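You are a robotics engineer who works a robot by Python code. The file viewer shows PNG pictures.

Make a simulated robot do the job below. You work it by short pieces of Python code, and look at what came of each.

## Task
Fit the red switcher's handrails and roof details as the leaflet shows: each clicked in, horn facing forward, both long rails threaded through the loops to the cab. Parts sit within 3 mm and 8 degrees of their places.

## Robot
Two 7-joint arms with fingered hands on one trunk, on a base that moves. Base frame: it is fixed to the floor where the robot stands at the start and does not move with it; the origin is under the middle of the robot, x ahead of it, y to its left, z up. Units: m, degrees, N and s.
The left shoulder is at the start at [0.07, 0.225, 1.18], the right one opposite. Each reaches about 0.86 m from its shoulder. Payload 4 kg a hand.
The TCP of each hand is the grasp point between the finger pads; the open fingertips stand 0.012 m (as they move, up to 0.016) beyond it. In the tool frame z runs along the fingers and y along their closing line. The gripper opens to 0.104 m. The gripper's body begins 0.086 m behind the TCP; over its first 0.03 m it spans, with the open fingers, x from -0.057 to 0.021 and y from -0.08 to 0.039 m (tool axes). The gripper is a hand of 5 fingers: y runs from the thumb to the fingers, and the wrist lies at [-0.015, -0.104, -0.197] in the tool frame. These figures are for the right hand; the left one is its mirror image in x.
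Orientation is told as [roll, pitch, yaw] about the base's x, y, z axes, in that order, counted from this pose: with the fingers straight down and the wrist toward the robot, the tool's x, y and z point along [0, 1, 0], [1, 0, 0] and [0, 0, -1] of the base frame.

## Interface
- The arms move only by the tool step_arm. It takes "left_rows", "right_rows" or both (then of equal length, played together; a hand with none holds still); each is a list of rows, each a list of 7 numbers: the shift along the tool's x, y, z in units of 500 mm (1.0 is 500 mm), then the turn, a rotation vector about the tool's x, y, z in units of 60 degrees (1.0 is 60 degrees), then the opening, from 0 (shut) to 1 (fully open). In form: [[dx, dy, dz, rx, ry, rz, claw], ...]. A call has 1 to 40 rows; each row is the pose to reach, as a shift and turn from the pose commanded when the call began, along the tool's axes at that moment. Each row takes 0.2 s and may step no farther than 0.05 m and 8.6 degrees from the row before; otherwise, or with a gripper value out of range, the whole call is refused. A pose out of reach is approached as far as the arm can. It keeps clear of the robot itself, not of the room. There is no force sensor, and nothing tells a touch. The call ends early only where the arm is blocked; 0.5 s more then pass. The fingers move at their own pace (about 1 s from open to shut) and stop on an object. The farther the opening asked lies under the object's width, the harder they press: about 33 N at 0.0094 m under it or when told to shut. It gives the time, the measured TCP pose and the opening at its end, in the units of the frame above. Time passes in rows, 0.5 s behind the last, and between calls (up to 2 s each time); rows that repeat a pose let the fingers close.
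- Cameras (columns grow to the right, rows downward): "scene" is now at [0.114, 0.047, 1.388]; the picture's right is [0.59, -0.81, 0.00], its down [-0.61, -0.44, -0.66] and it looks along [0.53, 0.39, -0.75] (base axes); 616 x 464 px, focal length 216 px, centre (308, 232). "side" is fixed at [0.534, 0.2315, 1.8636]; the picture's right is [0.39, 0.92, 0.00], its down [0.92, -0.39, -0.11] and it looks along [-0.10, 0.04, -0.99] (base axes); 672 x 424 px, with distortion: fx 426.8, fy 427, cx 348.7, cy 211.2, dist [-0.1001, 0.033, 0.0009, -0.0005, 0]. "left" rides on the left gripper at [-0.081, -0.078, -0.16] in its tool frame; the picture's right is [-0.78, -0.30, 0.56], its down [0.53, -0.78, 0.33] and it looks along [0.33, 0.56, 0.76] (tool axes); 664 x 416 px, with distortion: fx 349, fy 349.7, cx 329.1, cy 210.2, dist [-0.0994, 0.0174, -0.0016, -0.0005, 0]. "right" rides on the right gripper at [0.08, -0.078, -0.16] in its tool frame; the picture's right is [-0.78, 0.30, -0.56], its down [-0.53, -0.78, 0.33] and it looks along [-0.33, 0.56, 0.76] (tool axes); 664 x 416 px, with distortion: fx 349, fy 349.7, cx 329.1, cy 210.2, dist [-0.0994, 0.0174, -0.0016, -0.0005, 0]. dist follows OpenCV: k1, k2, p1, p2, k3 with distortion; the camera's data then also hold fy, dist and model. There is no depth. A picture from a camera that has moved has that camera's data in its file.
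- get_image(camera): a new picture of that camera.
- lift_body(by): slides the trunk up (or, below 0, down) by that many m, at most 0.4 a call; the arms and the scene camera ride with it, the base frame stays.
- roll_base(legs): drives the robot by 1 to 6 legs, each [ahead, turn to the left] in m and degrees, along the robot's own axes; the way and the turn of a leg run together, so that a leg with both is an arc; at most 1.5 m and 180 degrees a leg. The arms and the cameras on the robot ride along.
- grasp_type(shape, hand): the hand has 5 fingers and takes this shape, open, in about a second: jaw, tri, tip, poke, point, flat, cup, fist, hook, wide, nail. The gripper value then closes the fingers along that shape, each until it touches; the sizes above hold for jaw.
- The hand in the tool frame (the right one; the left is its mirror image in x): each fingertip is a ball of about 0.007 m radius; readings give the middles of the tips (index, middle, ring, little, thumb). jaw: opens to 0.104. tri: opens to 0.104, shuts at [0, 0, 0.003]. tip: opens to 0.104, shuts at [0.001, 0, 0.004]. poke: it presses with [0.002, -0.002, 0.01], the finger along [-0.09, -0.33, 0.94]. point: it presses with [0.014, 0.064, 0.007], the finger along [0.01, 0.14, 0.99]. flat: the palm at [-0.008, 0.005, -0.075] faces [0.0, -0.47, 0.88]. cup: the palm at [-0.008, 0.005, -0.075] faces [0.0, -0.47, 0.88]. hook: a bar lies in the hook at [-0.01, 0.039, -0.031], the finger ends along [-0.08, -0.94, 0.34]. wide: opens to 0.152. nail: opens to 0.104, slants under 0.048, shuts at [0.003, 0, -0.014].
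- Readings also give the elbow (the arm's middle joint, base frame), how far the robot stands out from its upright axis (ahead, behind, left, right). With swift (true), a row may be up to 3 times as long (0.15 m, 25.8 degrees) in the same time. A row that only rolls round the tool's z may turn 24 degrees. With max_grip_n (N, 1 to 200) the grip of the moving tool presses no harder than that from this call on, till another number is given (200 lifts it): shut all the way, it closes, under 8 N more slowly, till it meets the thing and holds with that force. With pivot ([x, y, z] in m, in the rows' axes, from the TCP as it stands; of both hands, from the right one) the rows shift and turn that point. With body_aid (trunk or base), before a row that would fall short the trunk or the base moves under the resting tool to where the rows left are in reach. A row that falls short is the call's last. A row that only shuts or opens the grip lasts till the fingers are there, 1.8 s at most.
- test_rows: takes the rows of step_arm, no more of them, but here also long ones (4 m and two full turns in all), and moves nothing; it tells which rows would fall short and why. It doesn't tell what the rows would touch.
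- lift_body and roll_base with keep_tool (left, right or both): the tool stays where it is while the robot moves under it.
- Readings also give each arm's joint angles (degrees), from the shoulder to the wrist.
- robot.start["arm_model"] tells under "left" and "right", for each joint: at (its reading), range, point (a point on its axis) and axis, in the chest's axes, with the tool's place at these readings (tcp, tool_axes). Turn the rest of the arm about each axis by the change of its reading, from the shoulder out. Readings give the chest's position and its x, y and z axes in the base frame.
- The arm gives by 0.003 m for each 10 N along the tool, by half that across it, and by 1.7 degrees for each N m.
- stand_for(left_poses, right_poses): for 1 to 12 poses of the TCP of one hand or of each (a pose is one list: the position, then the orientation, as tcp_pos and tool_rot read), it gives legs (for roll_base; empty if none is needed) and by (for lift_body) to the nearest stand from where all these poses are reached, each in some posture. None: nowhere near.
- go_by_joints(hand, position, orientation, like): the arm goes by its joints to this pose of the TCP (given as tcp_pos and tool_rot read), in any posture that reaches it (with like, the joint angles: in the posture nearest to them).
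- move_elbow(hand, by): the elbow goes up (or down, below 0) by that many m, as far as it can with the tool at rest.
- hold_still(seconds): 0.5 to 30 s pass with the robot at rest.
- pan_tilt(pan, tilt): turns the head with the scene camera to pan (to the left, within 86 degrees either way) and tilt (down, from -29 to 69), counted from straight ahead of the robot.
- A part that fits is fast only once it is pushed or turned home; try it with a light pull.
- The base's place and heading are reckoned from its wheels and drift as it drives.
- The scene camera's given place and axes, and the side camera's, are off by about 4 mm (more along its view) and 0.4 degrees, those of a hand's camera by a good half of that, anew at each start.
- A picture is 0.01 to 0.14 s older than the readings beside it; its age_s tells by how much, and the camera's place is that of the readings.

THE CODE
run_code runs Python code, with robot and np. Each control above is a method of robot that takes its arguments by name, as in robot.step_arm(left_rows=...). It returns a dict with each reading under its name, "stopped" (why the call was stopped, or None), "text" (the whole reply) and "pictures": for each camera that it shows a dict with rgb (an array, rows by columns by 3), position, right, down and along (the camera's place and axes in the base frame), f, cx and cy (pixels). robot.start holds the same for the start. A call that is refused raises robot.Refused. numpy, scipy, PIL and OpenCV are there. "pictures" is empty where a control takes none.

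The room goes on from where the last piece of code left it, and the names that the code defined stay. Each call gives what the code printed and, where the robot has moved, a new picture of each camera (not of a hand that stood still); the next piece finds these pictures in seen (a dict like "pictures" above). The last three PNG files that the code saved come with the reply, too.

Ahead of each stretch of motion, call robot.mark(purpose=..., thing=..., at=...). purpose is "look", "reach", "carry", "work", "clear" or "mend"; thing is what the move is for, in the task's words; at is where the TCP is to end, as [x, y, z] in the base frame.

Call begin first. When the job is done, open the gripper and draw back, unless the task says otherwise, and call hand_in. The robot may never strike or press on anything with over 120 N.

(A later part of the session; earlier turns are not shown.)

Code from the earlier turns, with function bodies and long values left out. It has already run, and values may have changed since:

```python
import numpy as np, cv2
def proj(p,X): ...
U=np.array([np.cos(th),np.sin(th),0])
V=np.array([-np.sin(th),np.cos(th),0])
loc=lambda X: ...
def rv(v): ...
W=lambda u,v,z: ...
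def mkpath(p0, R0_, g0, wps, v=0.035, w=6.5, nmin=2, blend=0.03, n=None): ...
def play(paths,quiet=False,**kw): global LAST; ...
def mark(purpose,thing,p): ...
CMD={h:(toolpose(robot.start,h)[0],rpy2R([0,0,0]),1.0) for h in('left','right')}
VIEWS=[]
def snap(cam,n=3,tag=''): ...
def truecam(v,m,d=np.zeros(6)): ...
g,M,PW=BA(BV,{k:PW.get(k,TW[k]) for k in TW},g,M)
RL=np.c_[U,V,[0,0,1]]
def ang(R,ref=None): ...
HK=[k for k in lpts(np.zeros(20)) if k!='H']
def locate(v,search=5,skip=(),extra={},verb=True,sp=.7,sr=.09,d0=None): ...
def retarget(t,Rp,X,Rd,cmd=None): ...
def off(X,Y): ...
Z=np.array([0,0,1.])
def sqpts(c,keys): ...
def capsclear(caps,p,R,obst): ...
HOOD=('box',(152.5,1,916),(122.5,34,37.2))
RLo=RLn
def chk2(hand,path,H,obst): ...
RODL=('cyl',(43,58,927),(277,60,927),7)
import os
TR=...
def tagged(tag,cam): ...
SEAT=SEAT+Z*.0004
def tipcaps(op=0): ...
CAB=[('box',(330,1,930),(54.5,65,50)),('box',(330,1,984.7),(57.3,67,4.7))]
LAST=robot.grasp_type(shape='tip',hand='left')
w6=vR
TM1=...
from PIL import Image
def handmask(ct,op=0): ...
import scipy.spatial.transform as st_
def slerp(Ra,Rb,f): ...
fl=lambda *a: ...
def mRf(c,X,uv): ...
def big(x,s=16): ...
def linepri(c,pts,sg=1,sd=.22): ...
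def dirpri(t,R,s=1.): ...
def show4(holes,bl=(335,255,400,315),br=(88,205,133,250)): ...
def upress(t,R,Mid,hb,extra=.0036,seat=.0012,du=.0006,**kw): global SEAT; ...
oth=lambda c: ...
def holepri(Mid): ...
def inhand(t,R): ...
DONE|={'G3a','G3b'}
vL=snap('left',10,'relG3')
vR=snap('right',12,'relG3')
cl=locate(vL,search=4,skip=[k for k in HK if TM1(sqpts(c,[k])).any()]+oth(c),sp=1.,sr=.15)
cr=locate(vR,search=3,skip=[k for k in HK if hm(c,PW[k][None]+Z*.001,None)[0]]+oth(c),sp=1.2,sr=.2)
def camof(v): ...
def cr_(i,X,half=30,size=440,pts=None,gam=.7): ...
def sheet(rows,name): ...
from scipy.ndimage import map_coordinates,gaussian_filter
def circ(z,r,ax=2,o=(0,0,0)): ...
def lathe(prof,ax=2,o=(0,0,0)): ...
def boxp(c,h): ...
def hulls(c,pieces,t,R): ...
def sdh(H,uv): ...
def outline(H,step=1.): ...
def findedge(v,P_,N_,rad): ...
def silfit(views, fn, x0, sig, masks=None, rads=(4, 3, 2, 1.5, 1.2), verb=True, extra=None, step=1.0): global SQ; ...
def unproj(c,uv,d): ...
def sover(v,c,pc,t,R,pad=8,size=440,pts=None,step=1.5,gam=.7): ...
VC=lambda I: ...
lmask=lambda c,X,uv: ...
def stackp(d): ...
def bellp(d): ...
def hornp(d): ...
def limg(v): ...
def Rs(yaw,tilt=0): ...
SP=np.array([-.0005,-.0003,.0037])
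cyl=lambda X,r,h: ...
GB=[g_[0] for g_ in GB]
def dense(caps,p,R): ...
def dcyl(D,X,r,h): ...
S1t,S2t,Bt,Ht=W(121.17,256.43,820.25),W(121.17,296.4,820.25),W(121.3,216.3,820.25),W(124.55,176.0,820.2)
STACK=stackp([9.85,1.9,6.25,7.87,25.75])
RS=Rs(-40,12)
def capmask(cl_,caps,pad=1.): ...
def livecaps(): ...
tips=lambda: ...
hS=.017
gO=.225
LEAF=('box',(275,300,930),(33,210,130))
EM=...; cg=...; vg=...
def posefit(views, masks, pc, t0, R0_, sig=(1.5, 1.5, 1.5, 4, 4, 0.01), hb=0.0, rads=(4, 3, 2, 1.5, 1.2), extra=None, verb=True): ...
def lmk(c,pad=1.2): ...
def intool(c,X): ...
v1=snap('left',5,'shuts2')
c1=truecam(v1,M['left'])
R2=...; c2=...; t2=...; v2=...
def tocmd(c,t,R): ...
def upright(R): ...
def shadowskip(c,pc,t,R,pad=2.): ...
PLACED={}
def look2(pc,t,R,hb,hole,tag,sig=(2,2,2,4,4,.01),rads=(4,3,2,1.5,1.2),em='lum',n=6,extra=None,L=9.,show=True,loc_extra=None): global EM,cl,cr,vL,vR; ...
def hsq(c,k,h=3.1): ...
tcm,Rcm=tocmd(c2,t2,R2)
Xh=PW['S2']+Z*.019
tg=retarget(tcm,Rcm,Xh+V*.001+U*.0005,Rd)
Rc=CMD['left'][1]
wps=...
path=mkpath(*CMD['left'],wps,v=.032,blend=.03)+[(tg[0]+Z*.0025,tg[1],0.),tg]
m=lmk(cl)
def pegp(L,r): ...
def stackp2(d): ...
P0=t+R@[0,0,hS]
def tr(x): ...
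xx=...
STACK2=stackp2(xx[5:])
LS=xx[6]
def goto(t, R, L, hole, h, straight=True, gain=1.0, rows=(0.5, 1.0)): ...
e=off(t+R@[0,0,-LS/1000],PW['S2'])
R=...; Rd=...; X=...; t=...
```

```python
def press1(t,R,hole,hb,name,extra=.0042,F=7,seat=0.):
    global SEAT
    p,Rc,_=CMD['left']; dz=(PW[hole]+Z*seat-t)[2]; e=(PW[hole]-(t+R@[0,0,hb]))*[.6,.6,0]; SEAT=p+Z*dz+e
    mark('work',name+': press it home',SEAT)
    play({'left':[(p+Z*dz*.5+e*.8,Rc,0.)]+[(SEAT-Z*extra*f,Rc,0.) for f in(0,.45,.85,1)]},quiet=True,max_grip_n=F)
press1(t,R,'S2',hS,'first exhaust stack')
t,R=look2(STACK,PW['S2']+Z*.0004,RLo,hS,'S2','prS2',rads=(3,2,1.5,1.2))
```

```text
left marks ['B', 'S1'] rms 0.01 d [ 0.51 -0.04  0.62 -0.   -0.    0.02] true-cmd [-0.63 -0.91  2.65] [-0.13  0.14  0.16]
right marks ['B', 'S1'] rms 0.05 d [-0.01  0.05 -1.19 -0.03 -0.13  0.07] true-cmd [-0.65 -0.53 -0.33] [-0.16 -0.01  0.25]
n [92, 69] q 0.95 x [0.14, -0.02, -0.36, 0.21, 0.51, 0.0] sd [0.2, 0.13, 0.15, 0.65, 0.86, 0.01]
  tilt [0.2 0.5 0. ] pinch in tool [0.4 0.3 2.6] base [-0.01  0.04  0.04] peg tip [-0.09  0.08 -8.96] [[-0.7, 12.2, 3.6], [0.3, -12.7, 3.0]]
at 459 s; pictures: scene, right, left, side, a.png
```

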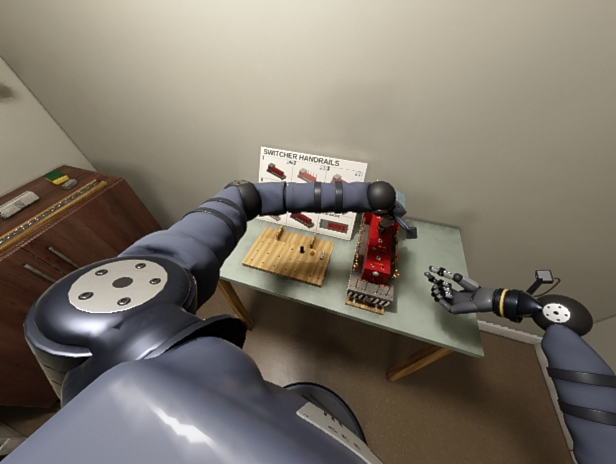

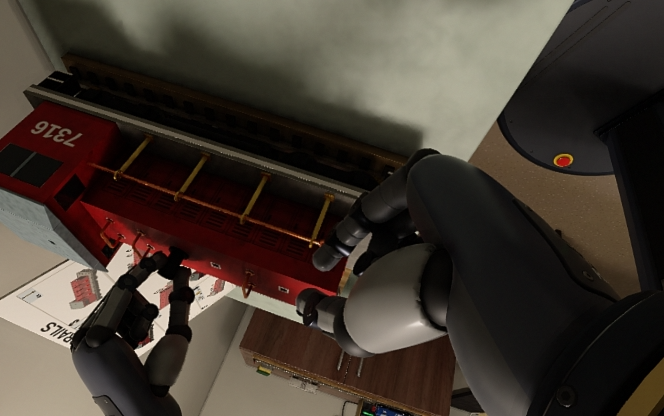

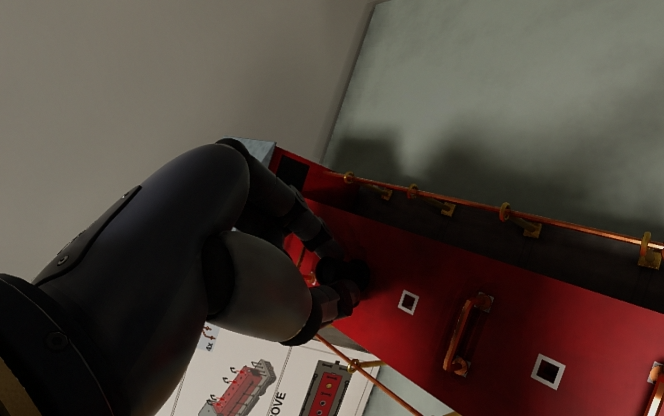

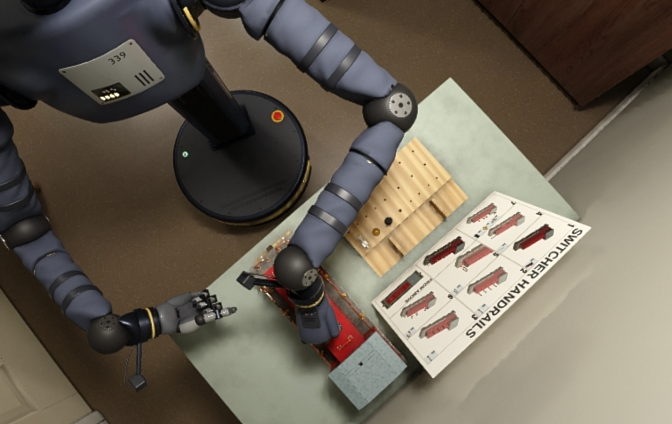

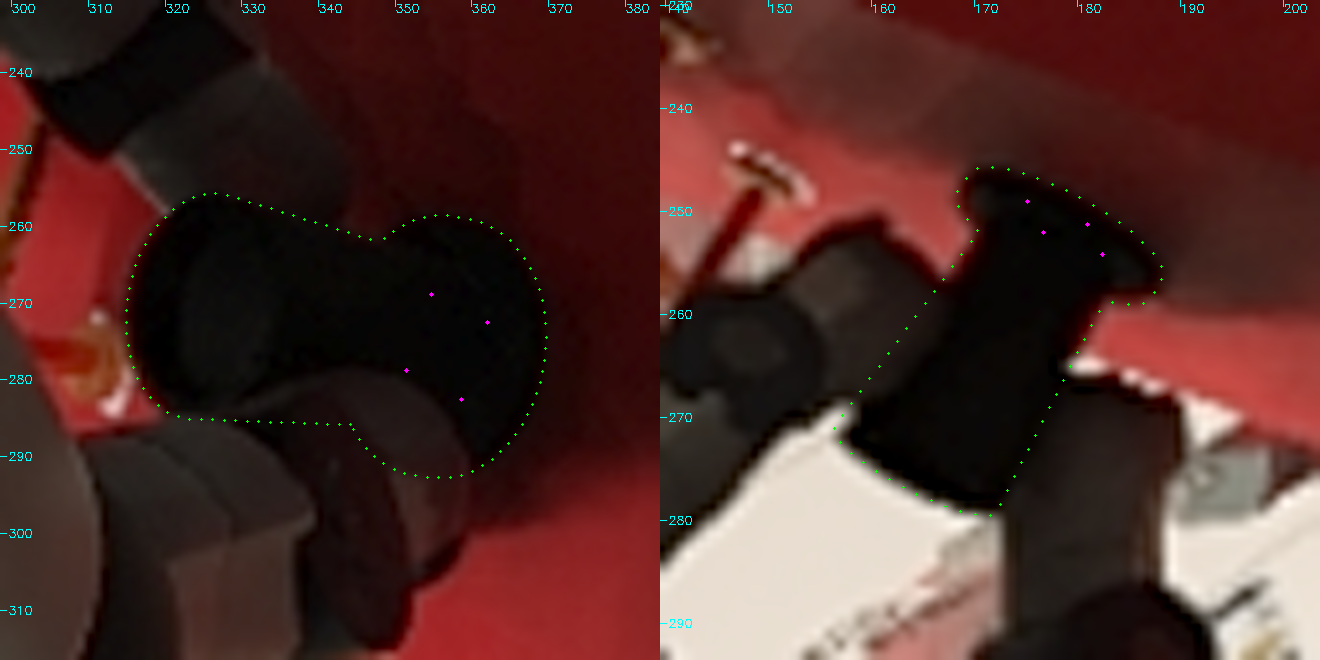

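```python
def pull1(name,by=.0014):
    p,Rc,_=CMD['left']; mark('work','light pull on the '+name,SEAT+Z*by); play({'left':[(SEAT-Z*.0005,Rc,0.),(SEAT+Z*by,Rc,0.)]},quiet=True)
pull1('first exhaust stack',.0015)
t,R=look2(STACK,PW['S2']+Z*.0006,RLo,hS,'S2','plS2',rads=(3,2,1.5,1.2))
```

```text
left marks ['B', 'S1'] rms 0.01 d [-0.04 -0.78 -0.28 -0.01  0.   -0.01] true-cmd [-0.68 -0.72 -2.02] [0.04 0.37 0.18]
right marks ['B', 'S1'] rms 0.03 d [ 1.06 -0.06  0.27  0.04 -0.09 -0.05] true-cmd [ 0.03 -0.84 -1.19] [-0.03 -0.    0.24]
n [89, 68] q 0.95 x [0.16, -0.0, -0.48, 0.21, 0.65, 0.0] sd [0.2, 0.13, 0.15, 0.66, 0.88, 0.01]
  tilt [0.2 0.7 0. ] pinch in tool [0.1 0.4 3.5] base [-0.03  0.06  0.12] peg tip [-0.14  0.09 -8.88] [[-0.7, 12.2, 3.6], [0.3, -12.7, 3.0]]
at 459 s; pictures: scene, right, side, a.png
```

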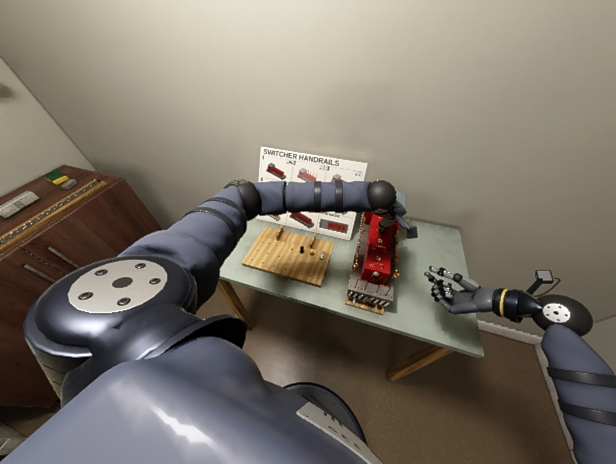

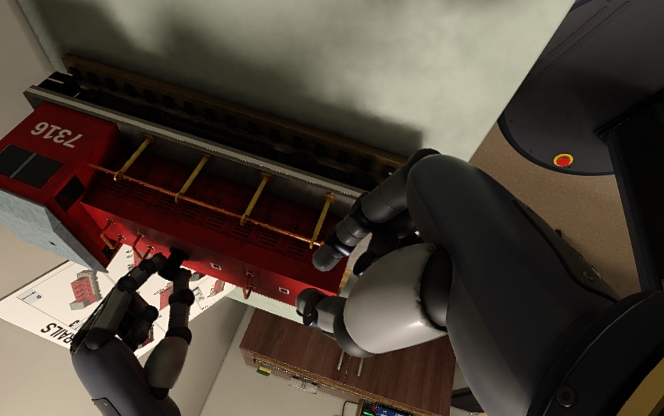

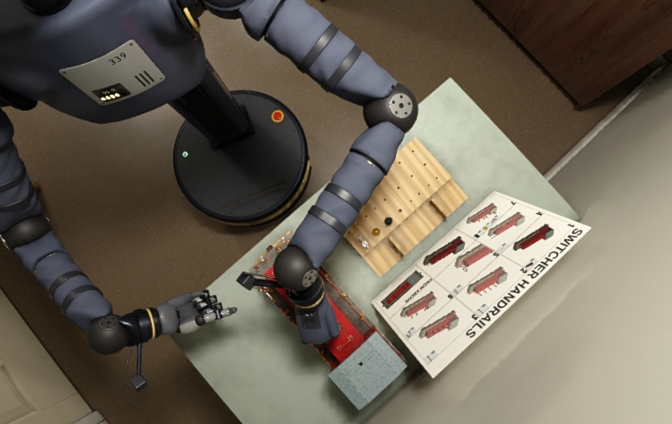

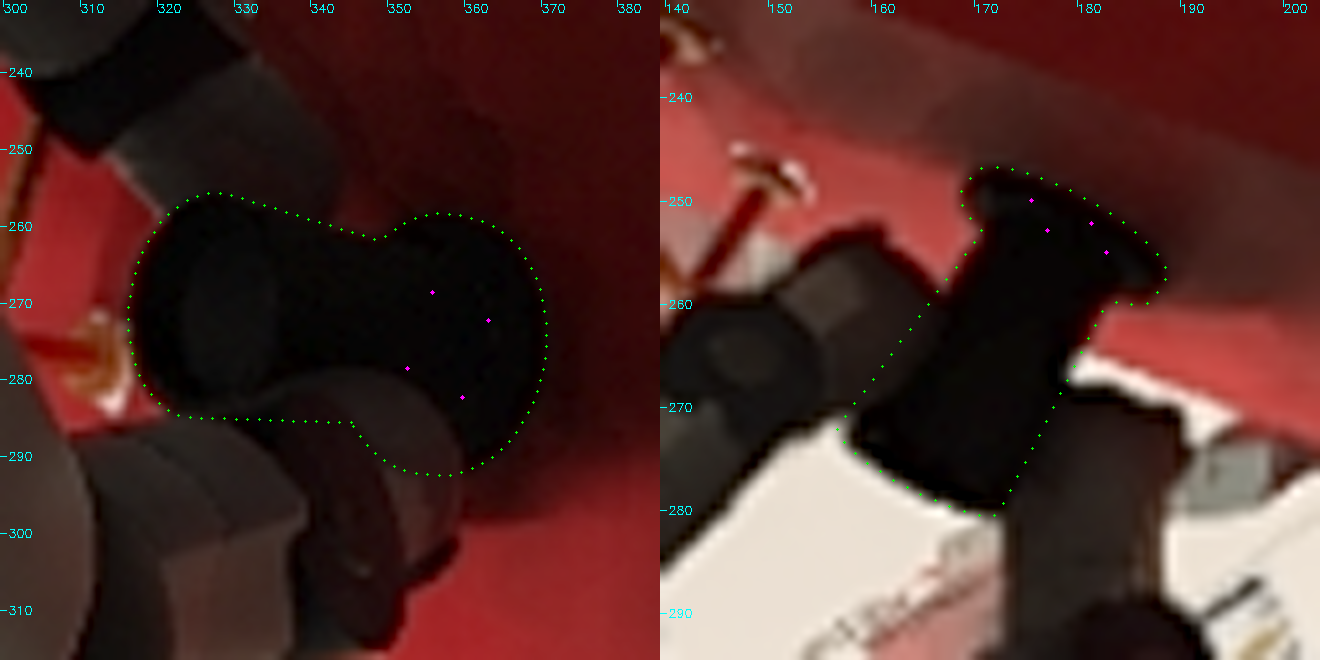

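```python
PLACED['S2']=(STACK,PW['S2'],RLo); DONE.add('S2')
def release(name,g,up=.024):
    p,Rc,_=CMD['left']; mark('clear',name,SEAT+Z*up)
    play({'left':[(SEAT,Rc,0.),(SEAT,Rc,g),(SEAT+Z*.004,Rc,g),(SEAT+Z*.012,Rc,g),(SEAT+Z*up,Rc,g)]},quiet=True)
pg=S1t+Z*hS-RS@SP+V*.0004; Rc=CMD['left'][1]; st0=(SEAT+Z*.024,Rc,gO)
wps=[(W(168,75,1012),slerp(Rc,RS,.3),gO),(W(125,228,925),slerp(Rc,RS,.9),gO),(pg+Z*.04,RS,gO),(pg+Z*.012,RS,gO)]
path=mkpath(*st0,wps,v=.036,blend=.035)+[(pg+Z*.004,RS,gO),(pg,RS,gO)]
OB=fl(HOOD,RODL,CAB,GB,TR[0],TR[1],TR[2],LEAF)
print(np.min([capsclear(tipcaps(11),a,b,OB) for a,b,_ in path],0).round(0),min(dcyl(dense(tipcaps(11),a,b),S1t,8,26) for a,b,_ in path),min(dcyl(dense(tipcaps(11),a,b),PW['S2'],8,26) for a,b,_ in path))
release('first exhaust stack',gO); print(tips())
mark('reach','second exhaust stack',pg); play({'left':path},quiet=True)
def preview(tag,items,key,hb,em='lum'):
    global vg,cg,EM
    vg=snap('left',6,tag); cg=truecam(vg,M['left']); EM=em; X0=items[0][1]
    fn=lambda x,i:([p_+RL.T@(X-X0)*1000 for m_,X in items for p_ in m_],X0+RL@x/1000,RL)
    x=silfit([(vg,cg)],fn,[0,0,0],[1.5,1.5,.8],[lmk(cg,1.5)]); t0=X0+RL@x/1000; e=t0+Z*hb-cg['tp']-cg['tR']@key; print('pinch error',(RL.T@e*1000).round(2),tips())
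    ft=np.array(LAST['left_fingertips']); Image.fromarray(sover(vg,cg,*fn(x,0),size=800,pad=25,pts=proj(cg,[cg['tp']+cg['tR']@y for y in(key,ft[0],ft[4])]))).save('a.png'); return t0,e
t0,e=preview('pres1',[(STACK,S1t)],SP,hS)
```

```text
[35. 58. 74. 68. 98. 52. 28. 56.  9. 29.  7. 34.] 2.8538956092920094 10.252541403714439
[[-0.1, 19.2, 4.3], [0.2, -20.3, 3.3]]
n [140] q 0.96 x [0.29, 0.27, -0.19] sd [0.4, 0.12, 0.45]
pinch error [1.4  0.23 0.72] [[-0.1, 19.2, 4.3], [0.2, -20.3, 3.3]]
at 465 s; pictures: scene, right, left, side, a.png
```

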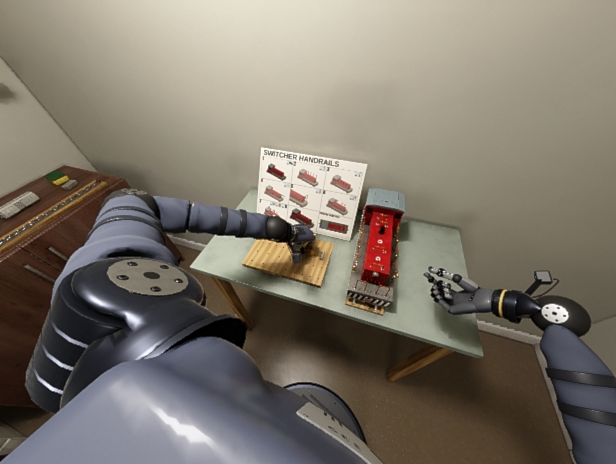

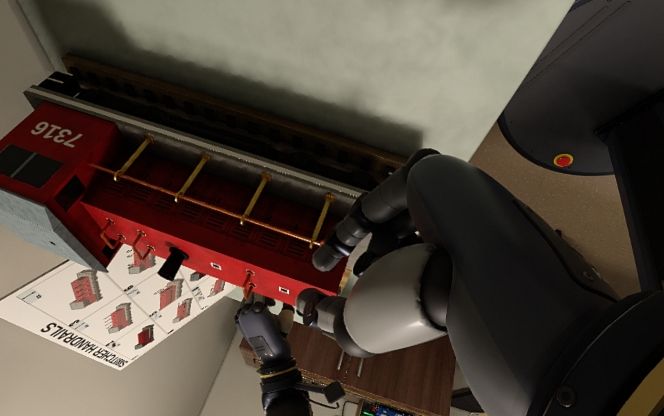

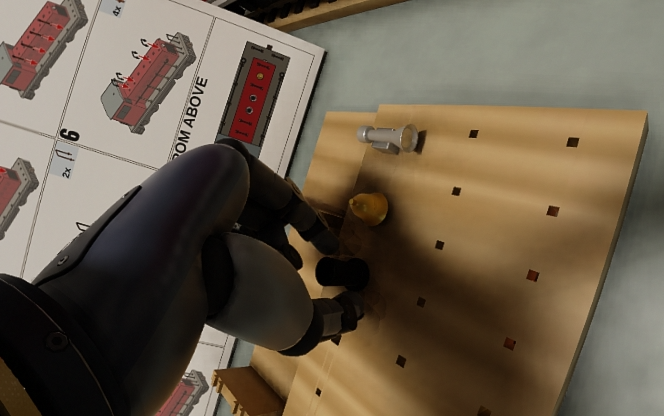

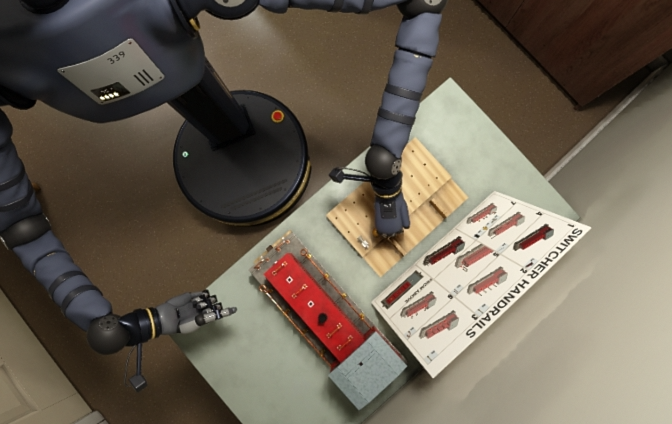

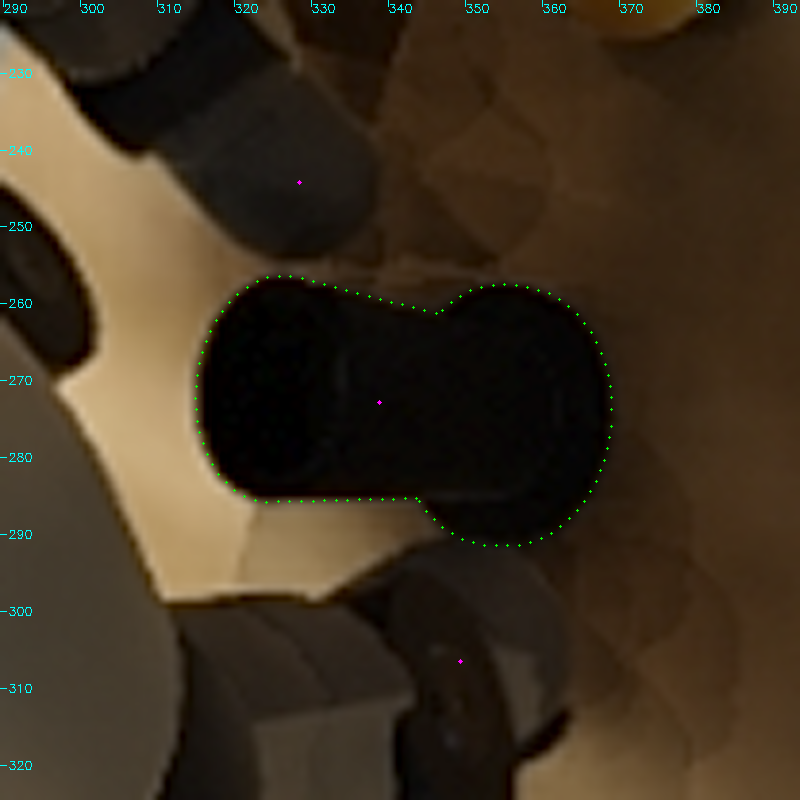

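```python
def grab(tag,name,pc,t0,e,hb,dest,F=5,em='lum',sig=(1,1,.3,3,3,.01),lift=(.0015,.005,.012,.022)):
    global v1,c1,v2,c2,EM
    EM=em; p,Rc,g_=CMD['left']; p=p+e
    play({'left':([(p,Rc,g_*.85)] if np.linalg.norm(e)>0 else [])+[(p,Rc,0.),(p,Rc,0.)]},max_grip_n=F,quiet=True); print(tips())
    v1=snap('left',5,'shut'+tag); c1=truecam(v1,M['left'])
    t,R=posefit([(v1,c1)],[lmk(c1)],pc,t0,RL,sig=sig); print(off(t,t0),ang(R,RL).round(1),intool(c1,t+R@[0,0,hb]))
    ims=[sover(v1,c1,pc,t,R,size=600,pad=20)]; c2=None
    if np.abs(ang(R,RL)).max()<5 and SQ>.75:
        mark('carry',name,dest)
        play({'left':[(p+Z*z_,Rc,0.) for z_ in lift]},quiet=True); print(tips())
        v2=snap('left',5,'lift'+tag); c2=truecam(v2,M['left']); P1=c1['tR'].T@(t+R@[0,0,hb]-c1['tp'])
        t,R=posefit([(v2,c2)],[lmk(c2)],pc,c2['tp']+c2['tR']@P1-R@[0,0,hb],R,sig=(.7,.7,.7,5,5,sig[5]),hb=hb); print(ang(R,RL).round(1),intool(c2,t+R@[0,0,hb]))
        ims.append(sover(v2,c2,pc,t,R,size=600,pad=20))
    Image.fromarray(np.hstack(ims)).save('a.png'); return t,R
t,R=grab('s1','second exhaust stack',STACK,t0,U*.0010+V*.0002,hS,PW['S1']+Z*.021)
if c2 is not None and SQ>.85 and np.abs(ang(R,RL)).max()<6:
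    os.replace('a.png','b.png')
    tcm,Rcm=tocmd(c2,t,R); Xh=PW['S1']+Z*.016; Rd=RLo@RL.T@upright(Rcm)
    tg=retarget(tcm,Rcm,Xh+V*.001+U*.0003,Rd); Rc=CMD['left'][1]
    wps=[(W(123,236,925),slerp(Rc,tg[1],.3),0.),(W(138,95,1012),slerp(Rc,tg[1],.8),0.),(tg[0]+Z*.02+V*.015,tg[1],0.),(tg[0]+Z*.008,tg[1],0.)]
    path=mkpath(*CMD['left'],wps,v=.032,blend=.03)+[(tg[0]+Z*.003,tg[1],0.),tg]
    print('to stack 1',min(dcyl(dense(tipcaps(5),a,b),PW['S2'],8,26) for a,b,_ in path))
    if chk2('left',path,tipcaps(5),fl(HOOD,RODL,CAB,GB,TR[0],TR[2],LEAF)):
        play({'left':path},quiet=True)
        t,R=look2(STACK2,Xh,Rd,hS,'S1','hovS1',L=LS)
```

```text
[[-0.7, 10.9, 4.5], [-0.7, -13.6, 3.3]]
n [86] q 0.95 x [-0.58, -0.44, 0.02, 1.0, 1.63, 0.0] sd [0.27, 0.14, 0.29, 0.55, 0.93, 0.01]
[-0.58 -0.44  0.02] [1.  1.6 0. ] [-0.2  0.6  3.1]
[[-0.7, 10.9, 4.5], [-0.7, -13.6, 3.3]]
n [87] q 0.97 x [-0.05, -0.09, 0.03, 0.62, 0.03, 0.0] sd [0.45, 0.16, 0.47, 0.58, 0.95, 0.01]
[1.6 1.7 0. ] [-0.3  0.7  3.1]
to stack 1 16.31897013158329
left 16 q min [ 44.  36. -75. 103.  34. -75.  33.] max [ 65.  74. -69. 117.  43. -39.  41.] end [ 64.  36. -72. 103.  37. -74.  41.] elbow [0.32 0.41 1.16] lowest elbow 1.16
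  min clear [ 25.  62. 105.  99.  78.  22.  58.  89.  36.  13.  60.]
   every row is in reach
left marks ['B'] rms 0.01 d [-0.01 -0.89 -0.24 -0.01 -0.01  0.02] true-cmd [-0.24 -0.73 -0.61] [-0.06  0.27  0.08]
right marks ['B'] rms 0.01 d [ 1.2   0.35  0.31  0.02 -0.01 -0.07] true-cmd [ 0.02 -0.57 -0.91] [-0.05  0.1   0.27]
n [85, 82] q 0.94 x [-0.26, 0.17, -0.24, 0.34, 0.72, 0.0] sd [0.18, 0.11, 0.12, 0.49, 0.68, 0.01]
  tilt [0.3 0.7 0.1] pinch in tool [-0.5  0.5  2.7] base [-0.47  0.27 15.76] peg tip [-0.58  0.33  7.08] [[-0.7, 10.9, 4.5], [-0.7, -13.6, 3.3]]
at 471 s; pictures: scene, left, side, b.png, a.png
```

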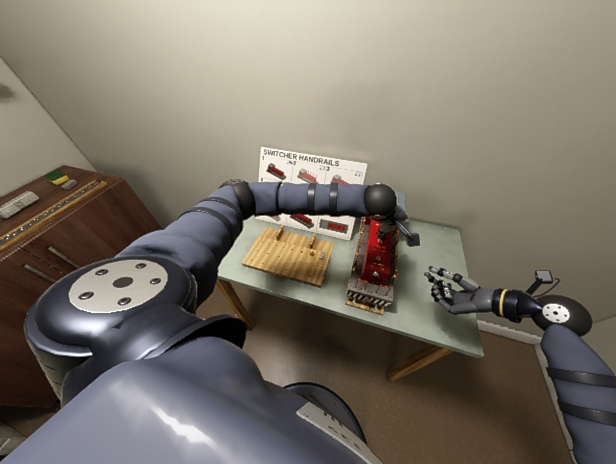

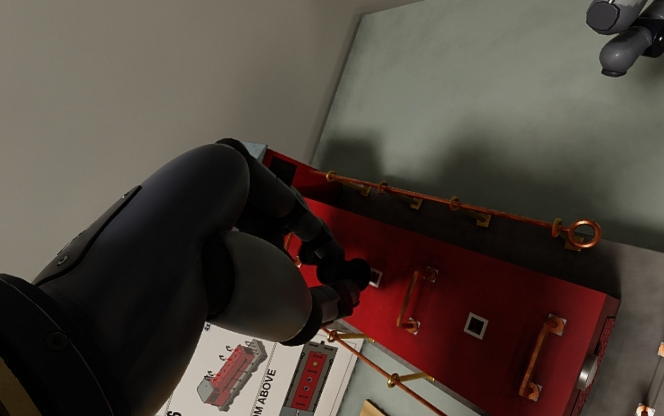

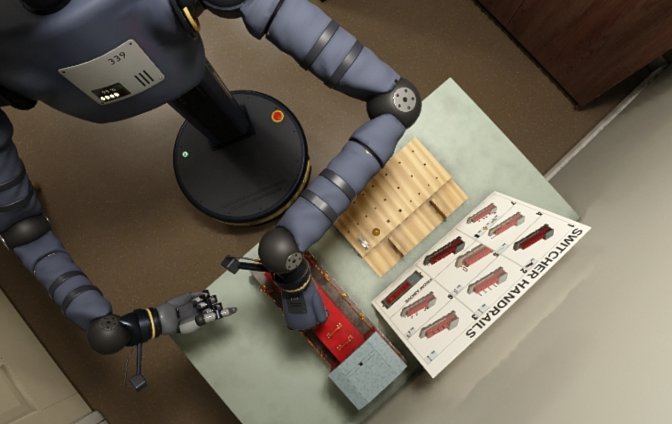

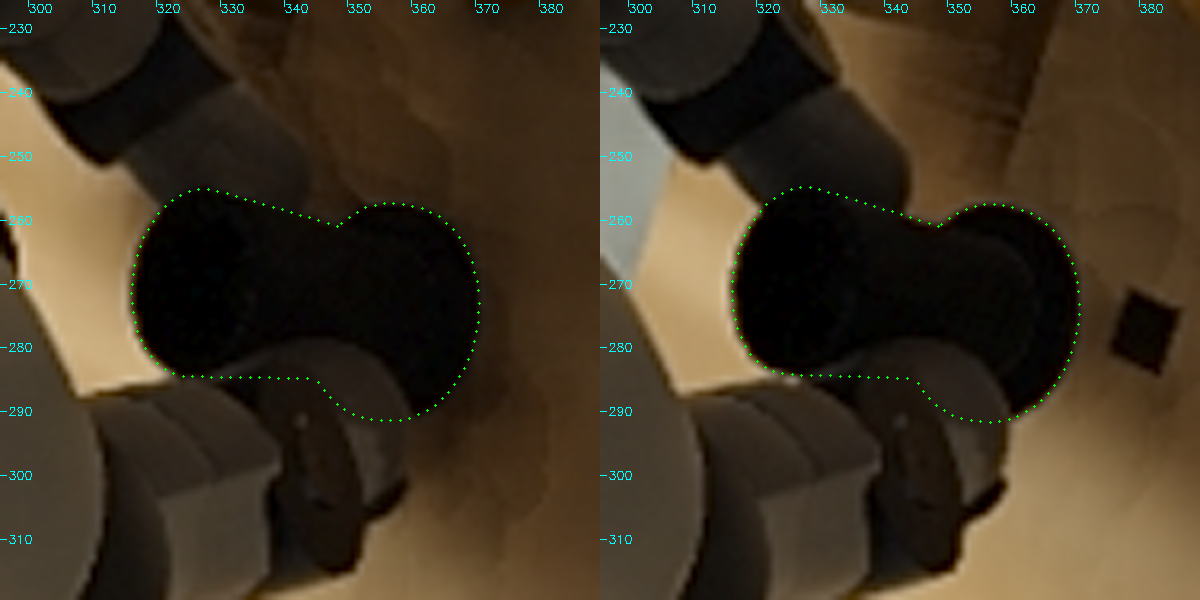

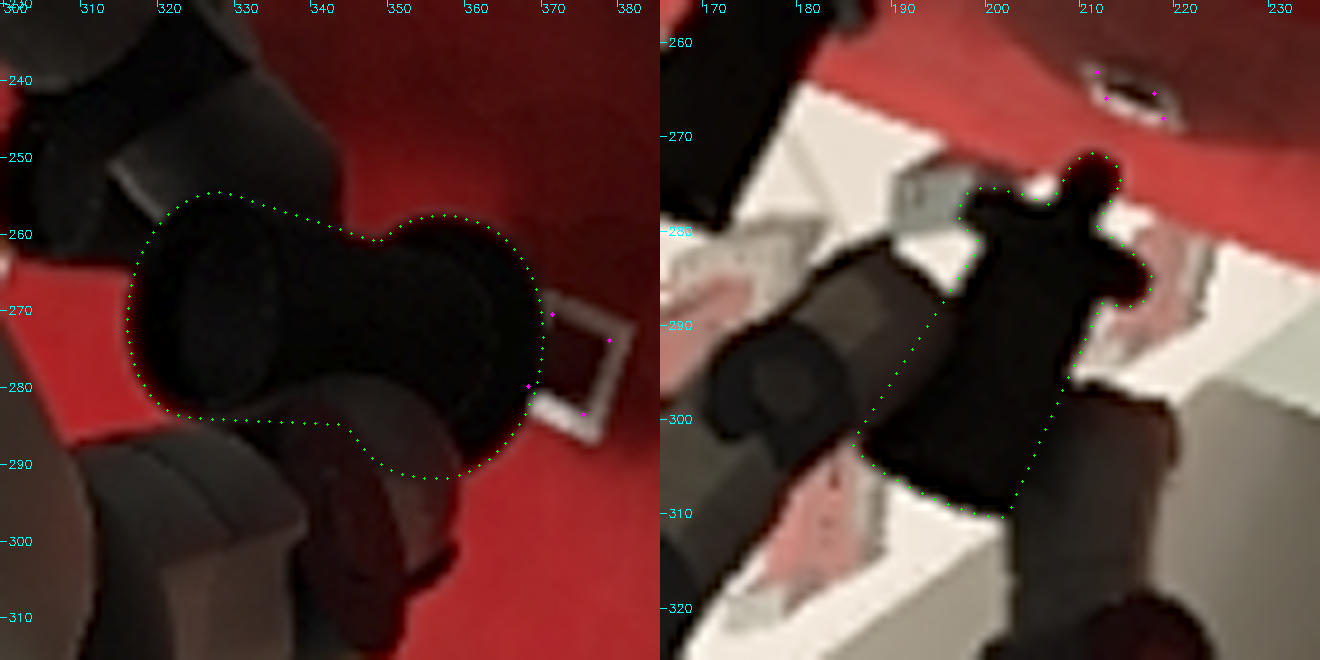

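```python
def lineup(t,R,pc,hb,hole,L,straight=False,**k):
    X,Rd=goto(t,R,L,hole,.002,straight=straight); t,R=look2(pc,X,Rd,hb,hole,'al'+hole,L=L,rads=(2.5,2,1.5,1.2),**k); os.replace('a.png','b.png')
    e=off(t+R@[0,0,-L/1000],PW[hole])
    if np.abs(e[:2]).max()<.7 and SQ>.75:
        X,Rd=goto(t,R,L,hole,-.0035,straight=False,gain=.8 if np.abs(e[:2]).max()>.3 else 0,rows=(.15,.55,1.)); t,R=look2(pc,X,Rd,hb,hole,'in'+hole,L=L,rads=(2,1.5,1.2),**k)
    return t,R
t,R=lineup(t,R,STACK2,hS,'S1',LS)
```

```text
left marks ['B'] rms 0.01 d [ 0.69 -1.09 -0.09 -0.01 -0.01  0.03] true-cmd [-0.62 -0.39 -0.75] [-0.02  0.29  0.12]
right marks ['B'] rms 0.01 d [ 0.89  0.29  0.3   0.02 -0.01 -0.06] true-cmd [-0.14 -0.53 -0.92] [-0.05  0.11  0.19]
n [83, 83] q 0.93 x [-0.16, 0.38, -0.37, -0.14, 0.23, 0.0] sd [0.19, 0.11, 0.13, 0.52, 0.71, 0.01]
  tilt [0.2 0.9 0.1] pinch in tool [-0.4  0.6  2.9] base [-0.11  0.29 10.32] peg tip [-0.26  0.32  1.64] [[-0.7, 10.9, 4.5], [-0.7, -13.6, 3.3]]
left marks ['B'] rms 0.01 d [ 0.37 -0.86 -0.13 -0.01 -0.01  0.02] true-cmd [-1.1  -0.47 -0.82] [-0.1   0.28  0.07]
right marks ['B'] rms 0.01 d [ 0.87  0.29  0.29  0.02 -0.01 -0.05] true-cmd [-0.16 -0.52 -0.92] [-0.05  0.11  0.19]
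n [87, 80] q 0.91 x [-0.52, -0.17, 0.06, 0.24, -0.03, -0.0] sd [0.19, 0.11, 0.14, 0.54, 0.76, 0.01]
  tilt [0.5 0.9 0.1] pinch in tool [-0.4  0.7  2.8] base [-0.41 -0.07  5.25] peg tip [-0.55  0.   -3.44] [[-0.7, 10.9, 4.5], [-0.7, -13.6, 3.3]]
at 473 s; pictures: scene, left, side, b.png, a.png
```

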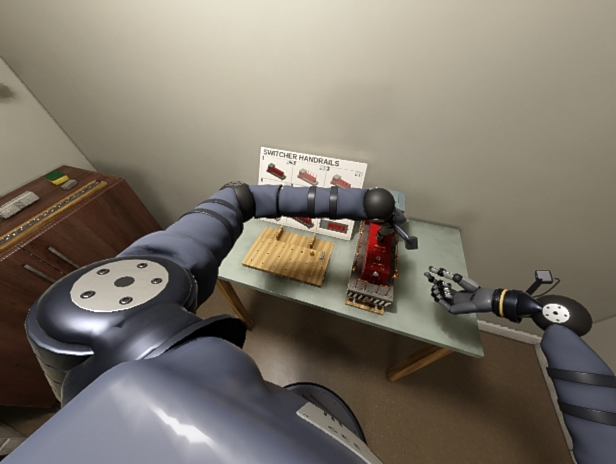

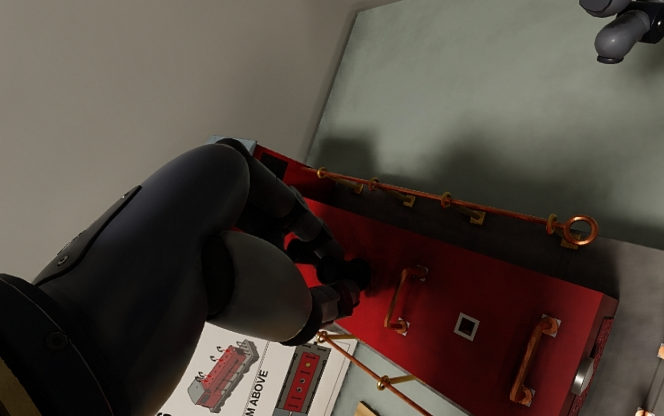

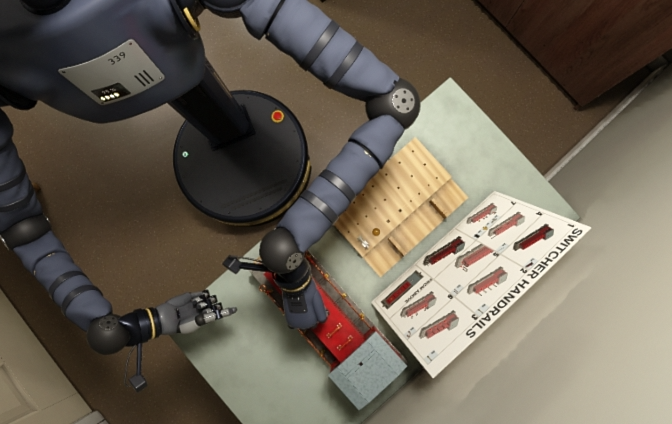

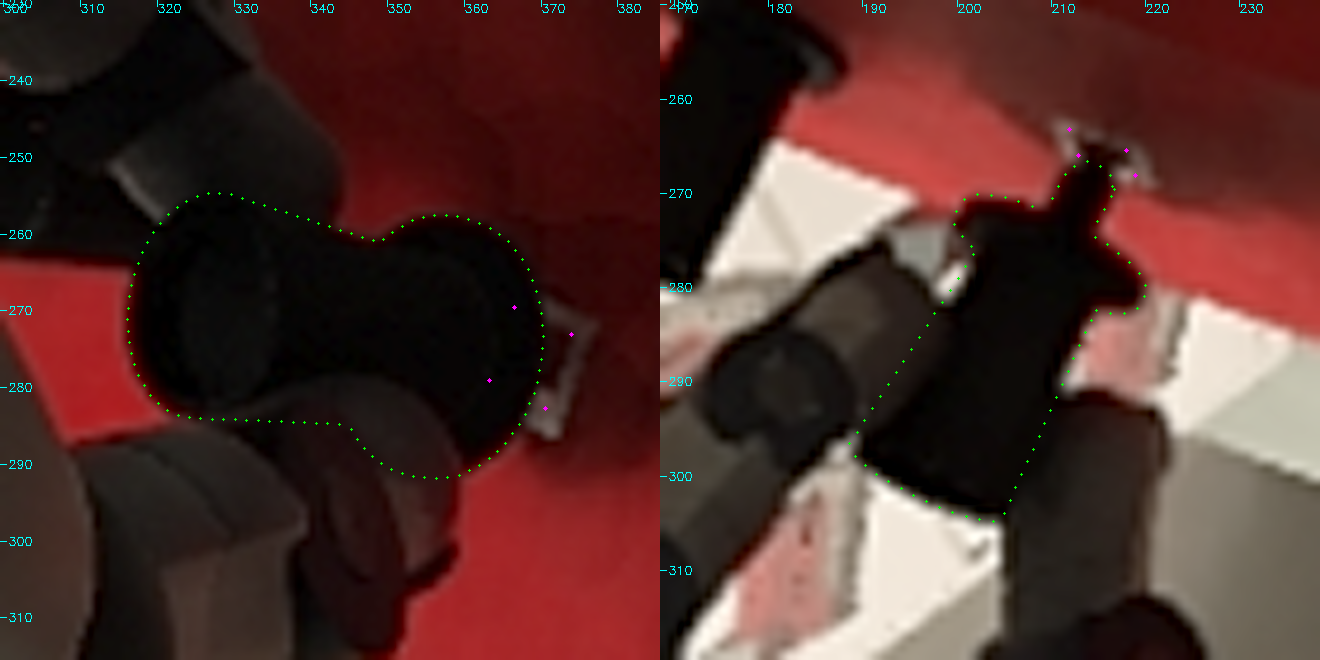

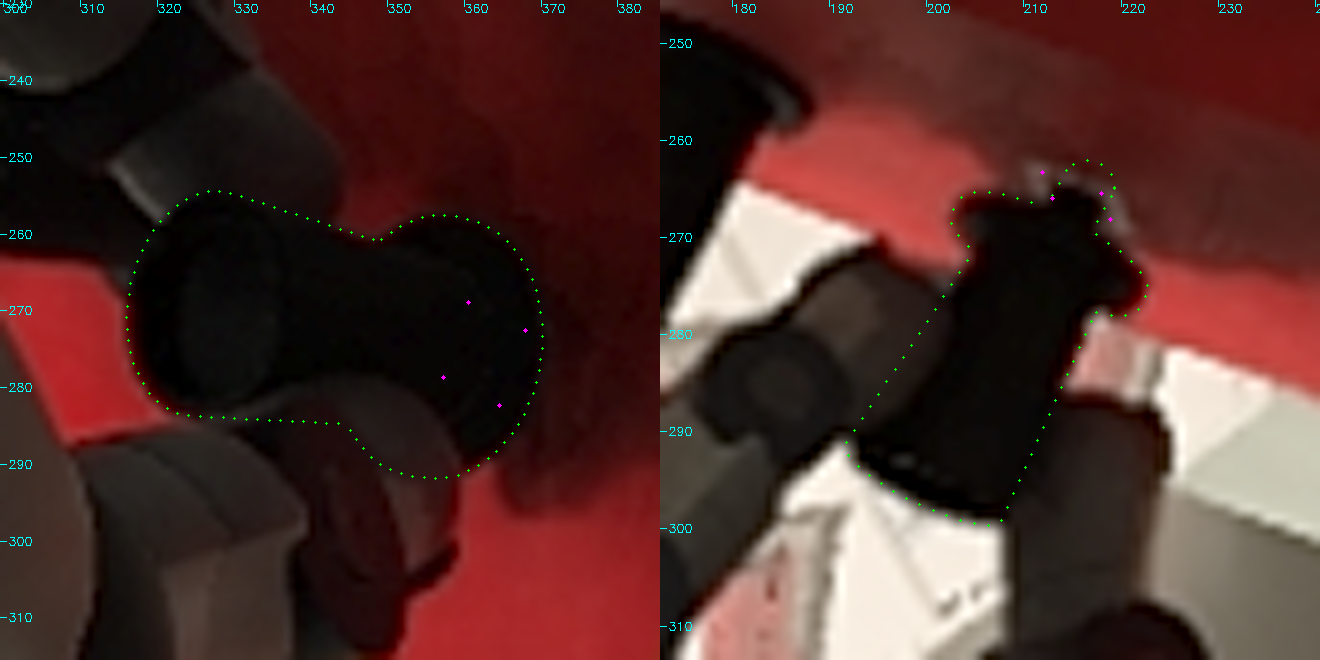

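```python
press1(t,R,'S1',hS,'second exhaust stack')
t,R=look2(STACK,PW['S1']+Z*.0004,RLo,hS,'S1','prS1',rads=(3,2,1.5,1.2)); os.replace('a.png','b.png')
if off(t,PW['S1'])[2]<.55:
    pull1('second exhaust stack',.0015); t,R=look2(STACK,PW['S1']+Z*.0006,RLo,hS,'S1','plS1',rads=(3,2,1.5,1.2))
```

```text
left marks ['B'] rms 0.00 d [ 0.48 -0.3   0.06 -0.   -0.    0.01] true-cmd [-0.78 -0.85  2.55] [-0.1   0.13  0.02]
right marks ['B'] rms 0.01 d [ 1.2   0.24  0.    0.   -0.02 -0.07] true-cmd [-0.14 -0.49 -0.46] [-0.13  0.2   0.29]
n [82, 67] q 0.95 x [0.39, -0.01, -0.68, -0.03, 1.11, 0.0] sd [0.2, 0.13, 0.15, 0.62, 0.89, 0.01]
  tilt [-0.   1.1  0. ] pinch in tool [0.1 0.5 2.3] base [ 0.06 -0.01 -0.28] peg tip [-0.11 -0.02 -9.28] [[-0.9, 10.2, 3.7], [-0.7, -13.6, 3.3]]
left marks ['B'] rms 0.01 d [-0.21 -1.   -0.36 -0.   -0.01  0.02] true-cmd [-0.64 -0.71 -2.14] [0.   0.34 0.07]
right marks ['B'] rms 0.00 d [ 0.1   0.05  0.09  0.01 -0.   -0.01] true-cmd [ 0.24 -0.28 -1.07] [-0.16  0.2   0.2 ]
n [85, 68] q 0.94 x [0.27, 0.05, -0.69, -0.22, 1.12, 0.0] sd [0.2, 0.13, 0.15, 0.63, 0.9, 0.01]
  tilt [-0.2  1.1  0. ] pinch in tool [-0.3  0.3  3.1] base [-0.06 -0.01 -0.09] peg tip [-0.23 -0.05 -9.09] [[-1.1, 11.6, 4.3], [-0.7, -13.6, 3.3]]
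at 474 s; pictures: scene, right, left, side, b.png, a.png
```

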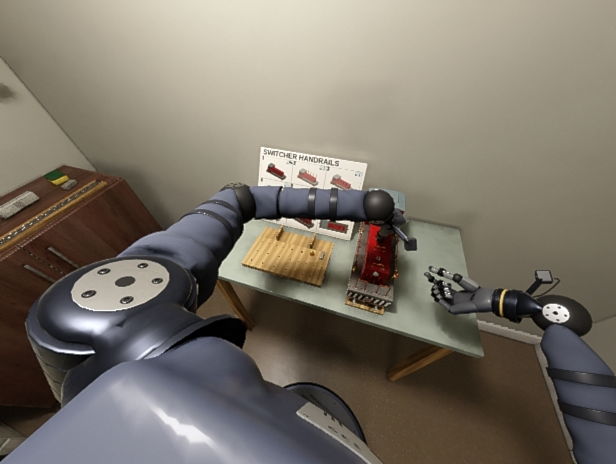

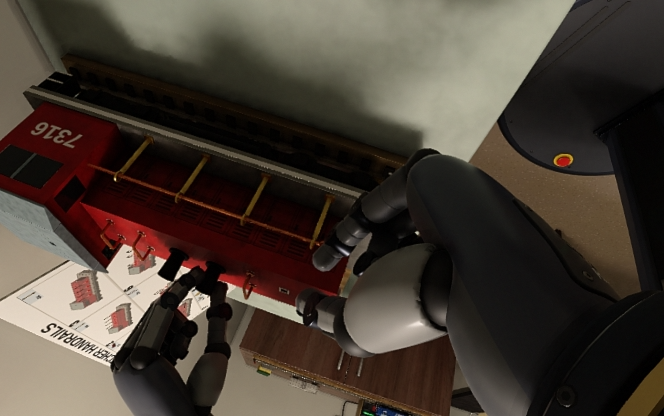

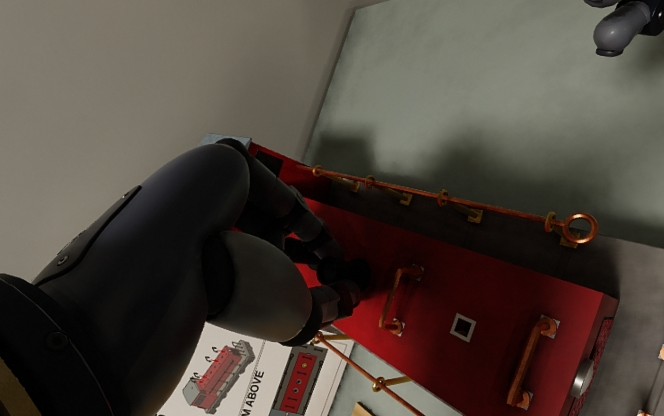

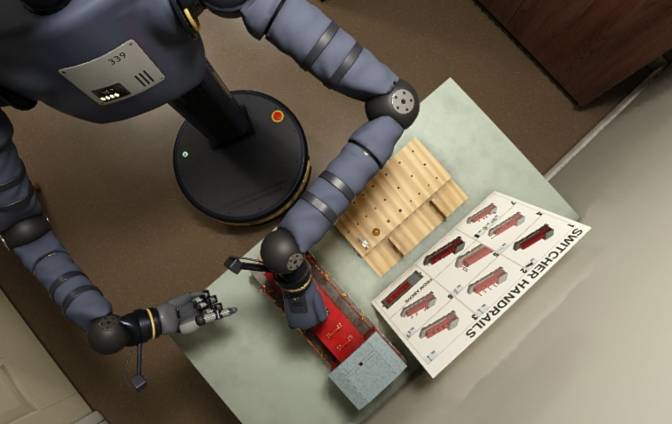

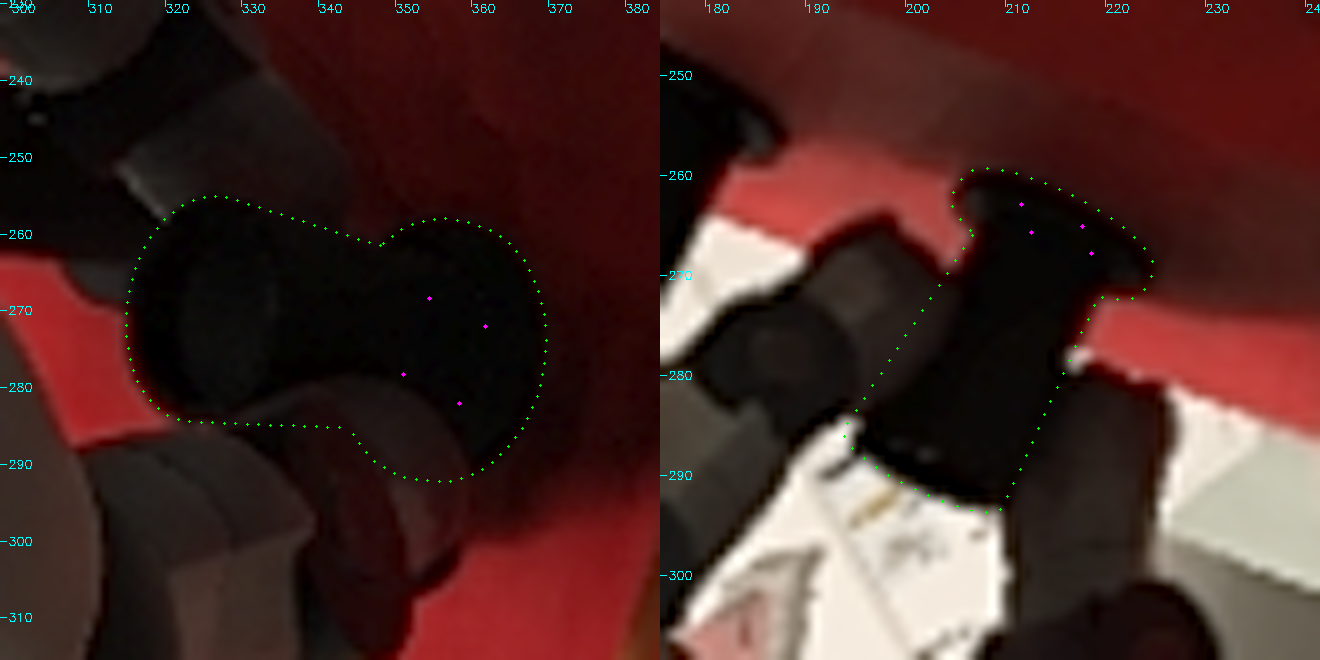

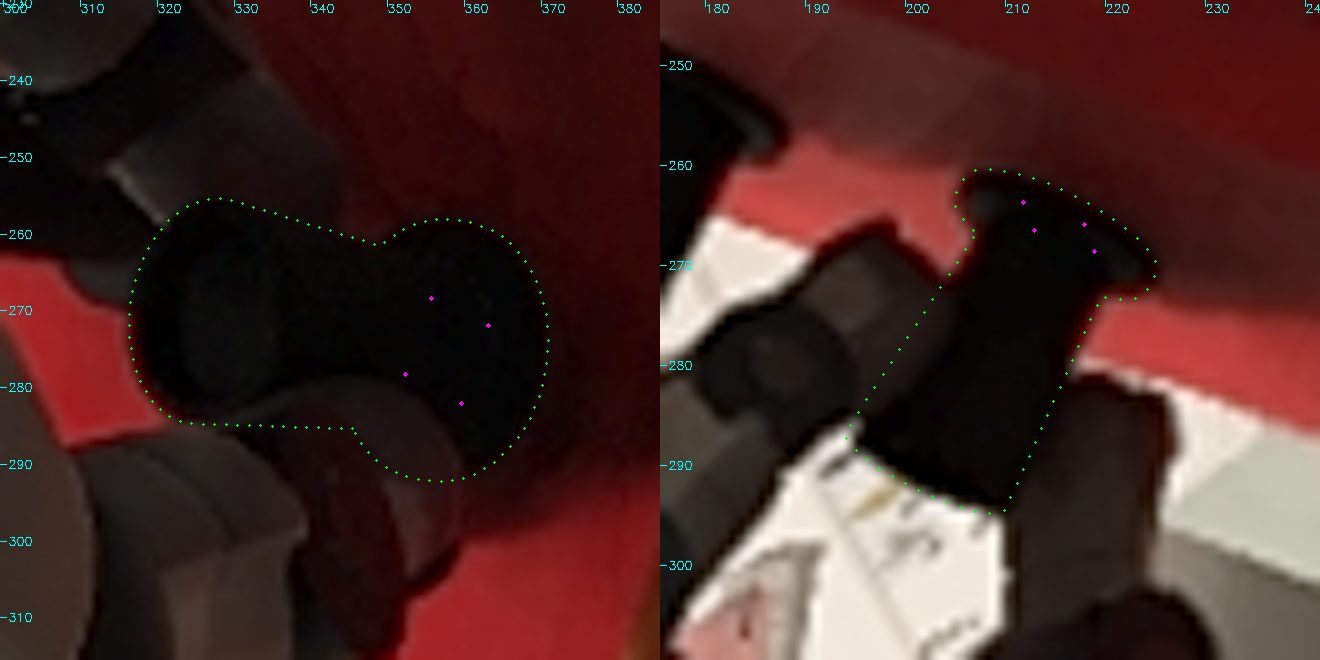

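```python
PLACED['S1']=(STACK,PW['S1'],RLo); DONE.add('S1')
_limg=limg
def limg(v):
    if EM!='brass': return _limg(v)
    if 'limb' not in v:
        x=v['rgb'].astype(float); y=(x[...,1]-x[...,2])/(x[...,1]+x[...,2]+14)*110; v['limb']=gaussian_filter(np.stack([y,y*0,np.sqrt(x[...,1]+4)*1.5],-1),(.5,.5,0))
    return v['limb']
def tloc(v,items,em='lum'):
    global EM
    EM=em; c=truecam(v,M['left']); X0=items[0][1]
    x=silfit([(v,c)],lambda x,i:([p_+RL.T@(X-X0)*1000 for m_,X in items for p_ in m_],X0+RL@x/1000,RL),[0,0,0],[1.2,1.2,.8],[lambda c,X,uv:TM1(uv)&(uv[:,0]<330)],verb=False)
    c=dict(c); c['position']=c['position']-RL@x/1000; c['tp']=c['tp']-RL@x/1000; v['c']=c; print(v['tag'],x.round(2),round(SQ,2)); return c
tloc(tagged('pres2','left'),[(STACK,S2t),(STACK,S1t)]); tloc(tagged('lifts2','left'),[(STACK,S1t)]); tloc(tagged('pres1','left'),[(STACK,S1t)])
idx=lambda tag:[i for i,v in enumerate(VIEWS) if v['tag']==tag and v['cam']=='left'][-1]
EM='brass'; I=[51,80,91,117,238,240,242,326,idx('pres2'),idx('lifts2'),idx('pres1'),98]; vs=VC(I); fn=lambda x,i:(bellp(x[3:]),W(*x[:3]),RL)
xb=silfit(vs,fn,[121.2,216.4,821.5,9.8,8.1,7.2,6.6,5.8,4.2,17,1.6,21],[.3,.3,1,.5,1,1,1,1,1,2,.3,2],[lmask]*len(I),rads=(2.5,2,1.5,1.2))
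ims=[sover(v,c,*fn(xb,0),size=330) for v,c in vs]; Image.fromarray(np.vstack([np.hstack(ims[:4]),np.hstack(ims[4:8]),np.hstack(ims[8:])])).save('a.png')
```

```text
pres2 [-0.56  0.21 -0.16] 0.94
lifts2 [0.04 1.04 0.03] 0.97
pres1 [ 0.19  0.26 -0.06] 0.95
n [215, 155, 147, 197, 149, 184, 180, 148, 167, 155, 169, 156] q 0.80 x [122.0, 216.11, 820.49, 10.07, 8.11, 7.3, 6.62, 5.75, 4.66, 17.43, 1.36, 21.81] sd [0.04, 0.02, 0.07, 0.02, 0.19, 0.07, 0.04, 0.1, 0.16, 0.21, 0.09, 0.17]
at 474 s; pictures: a.png
```

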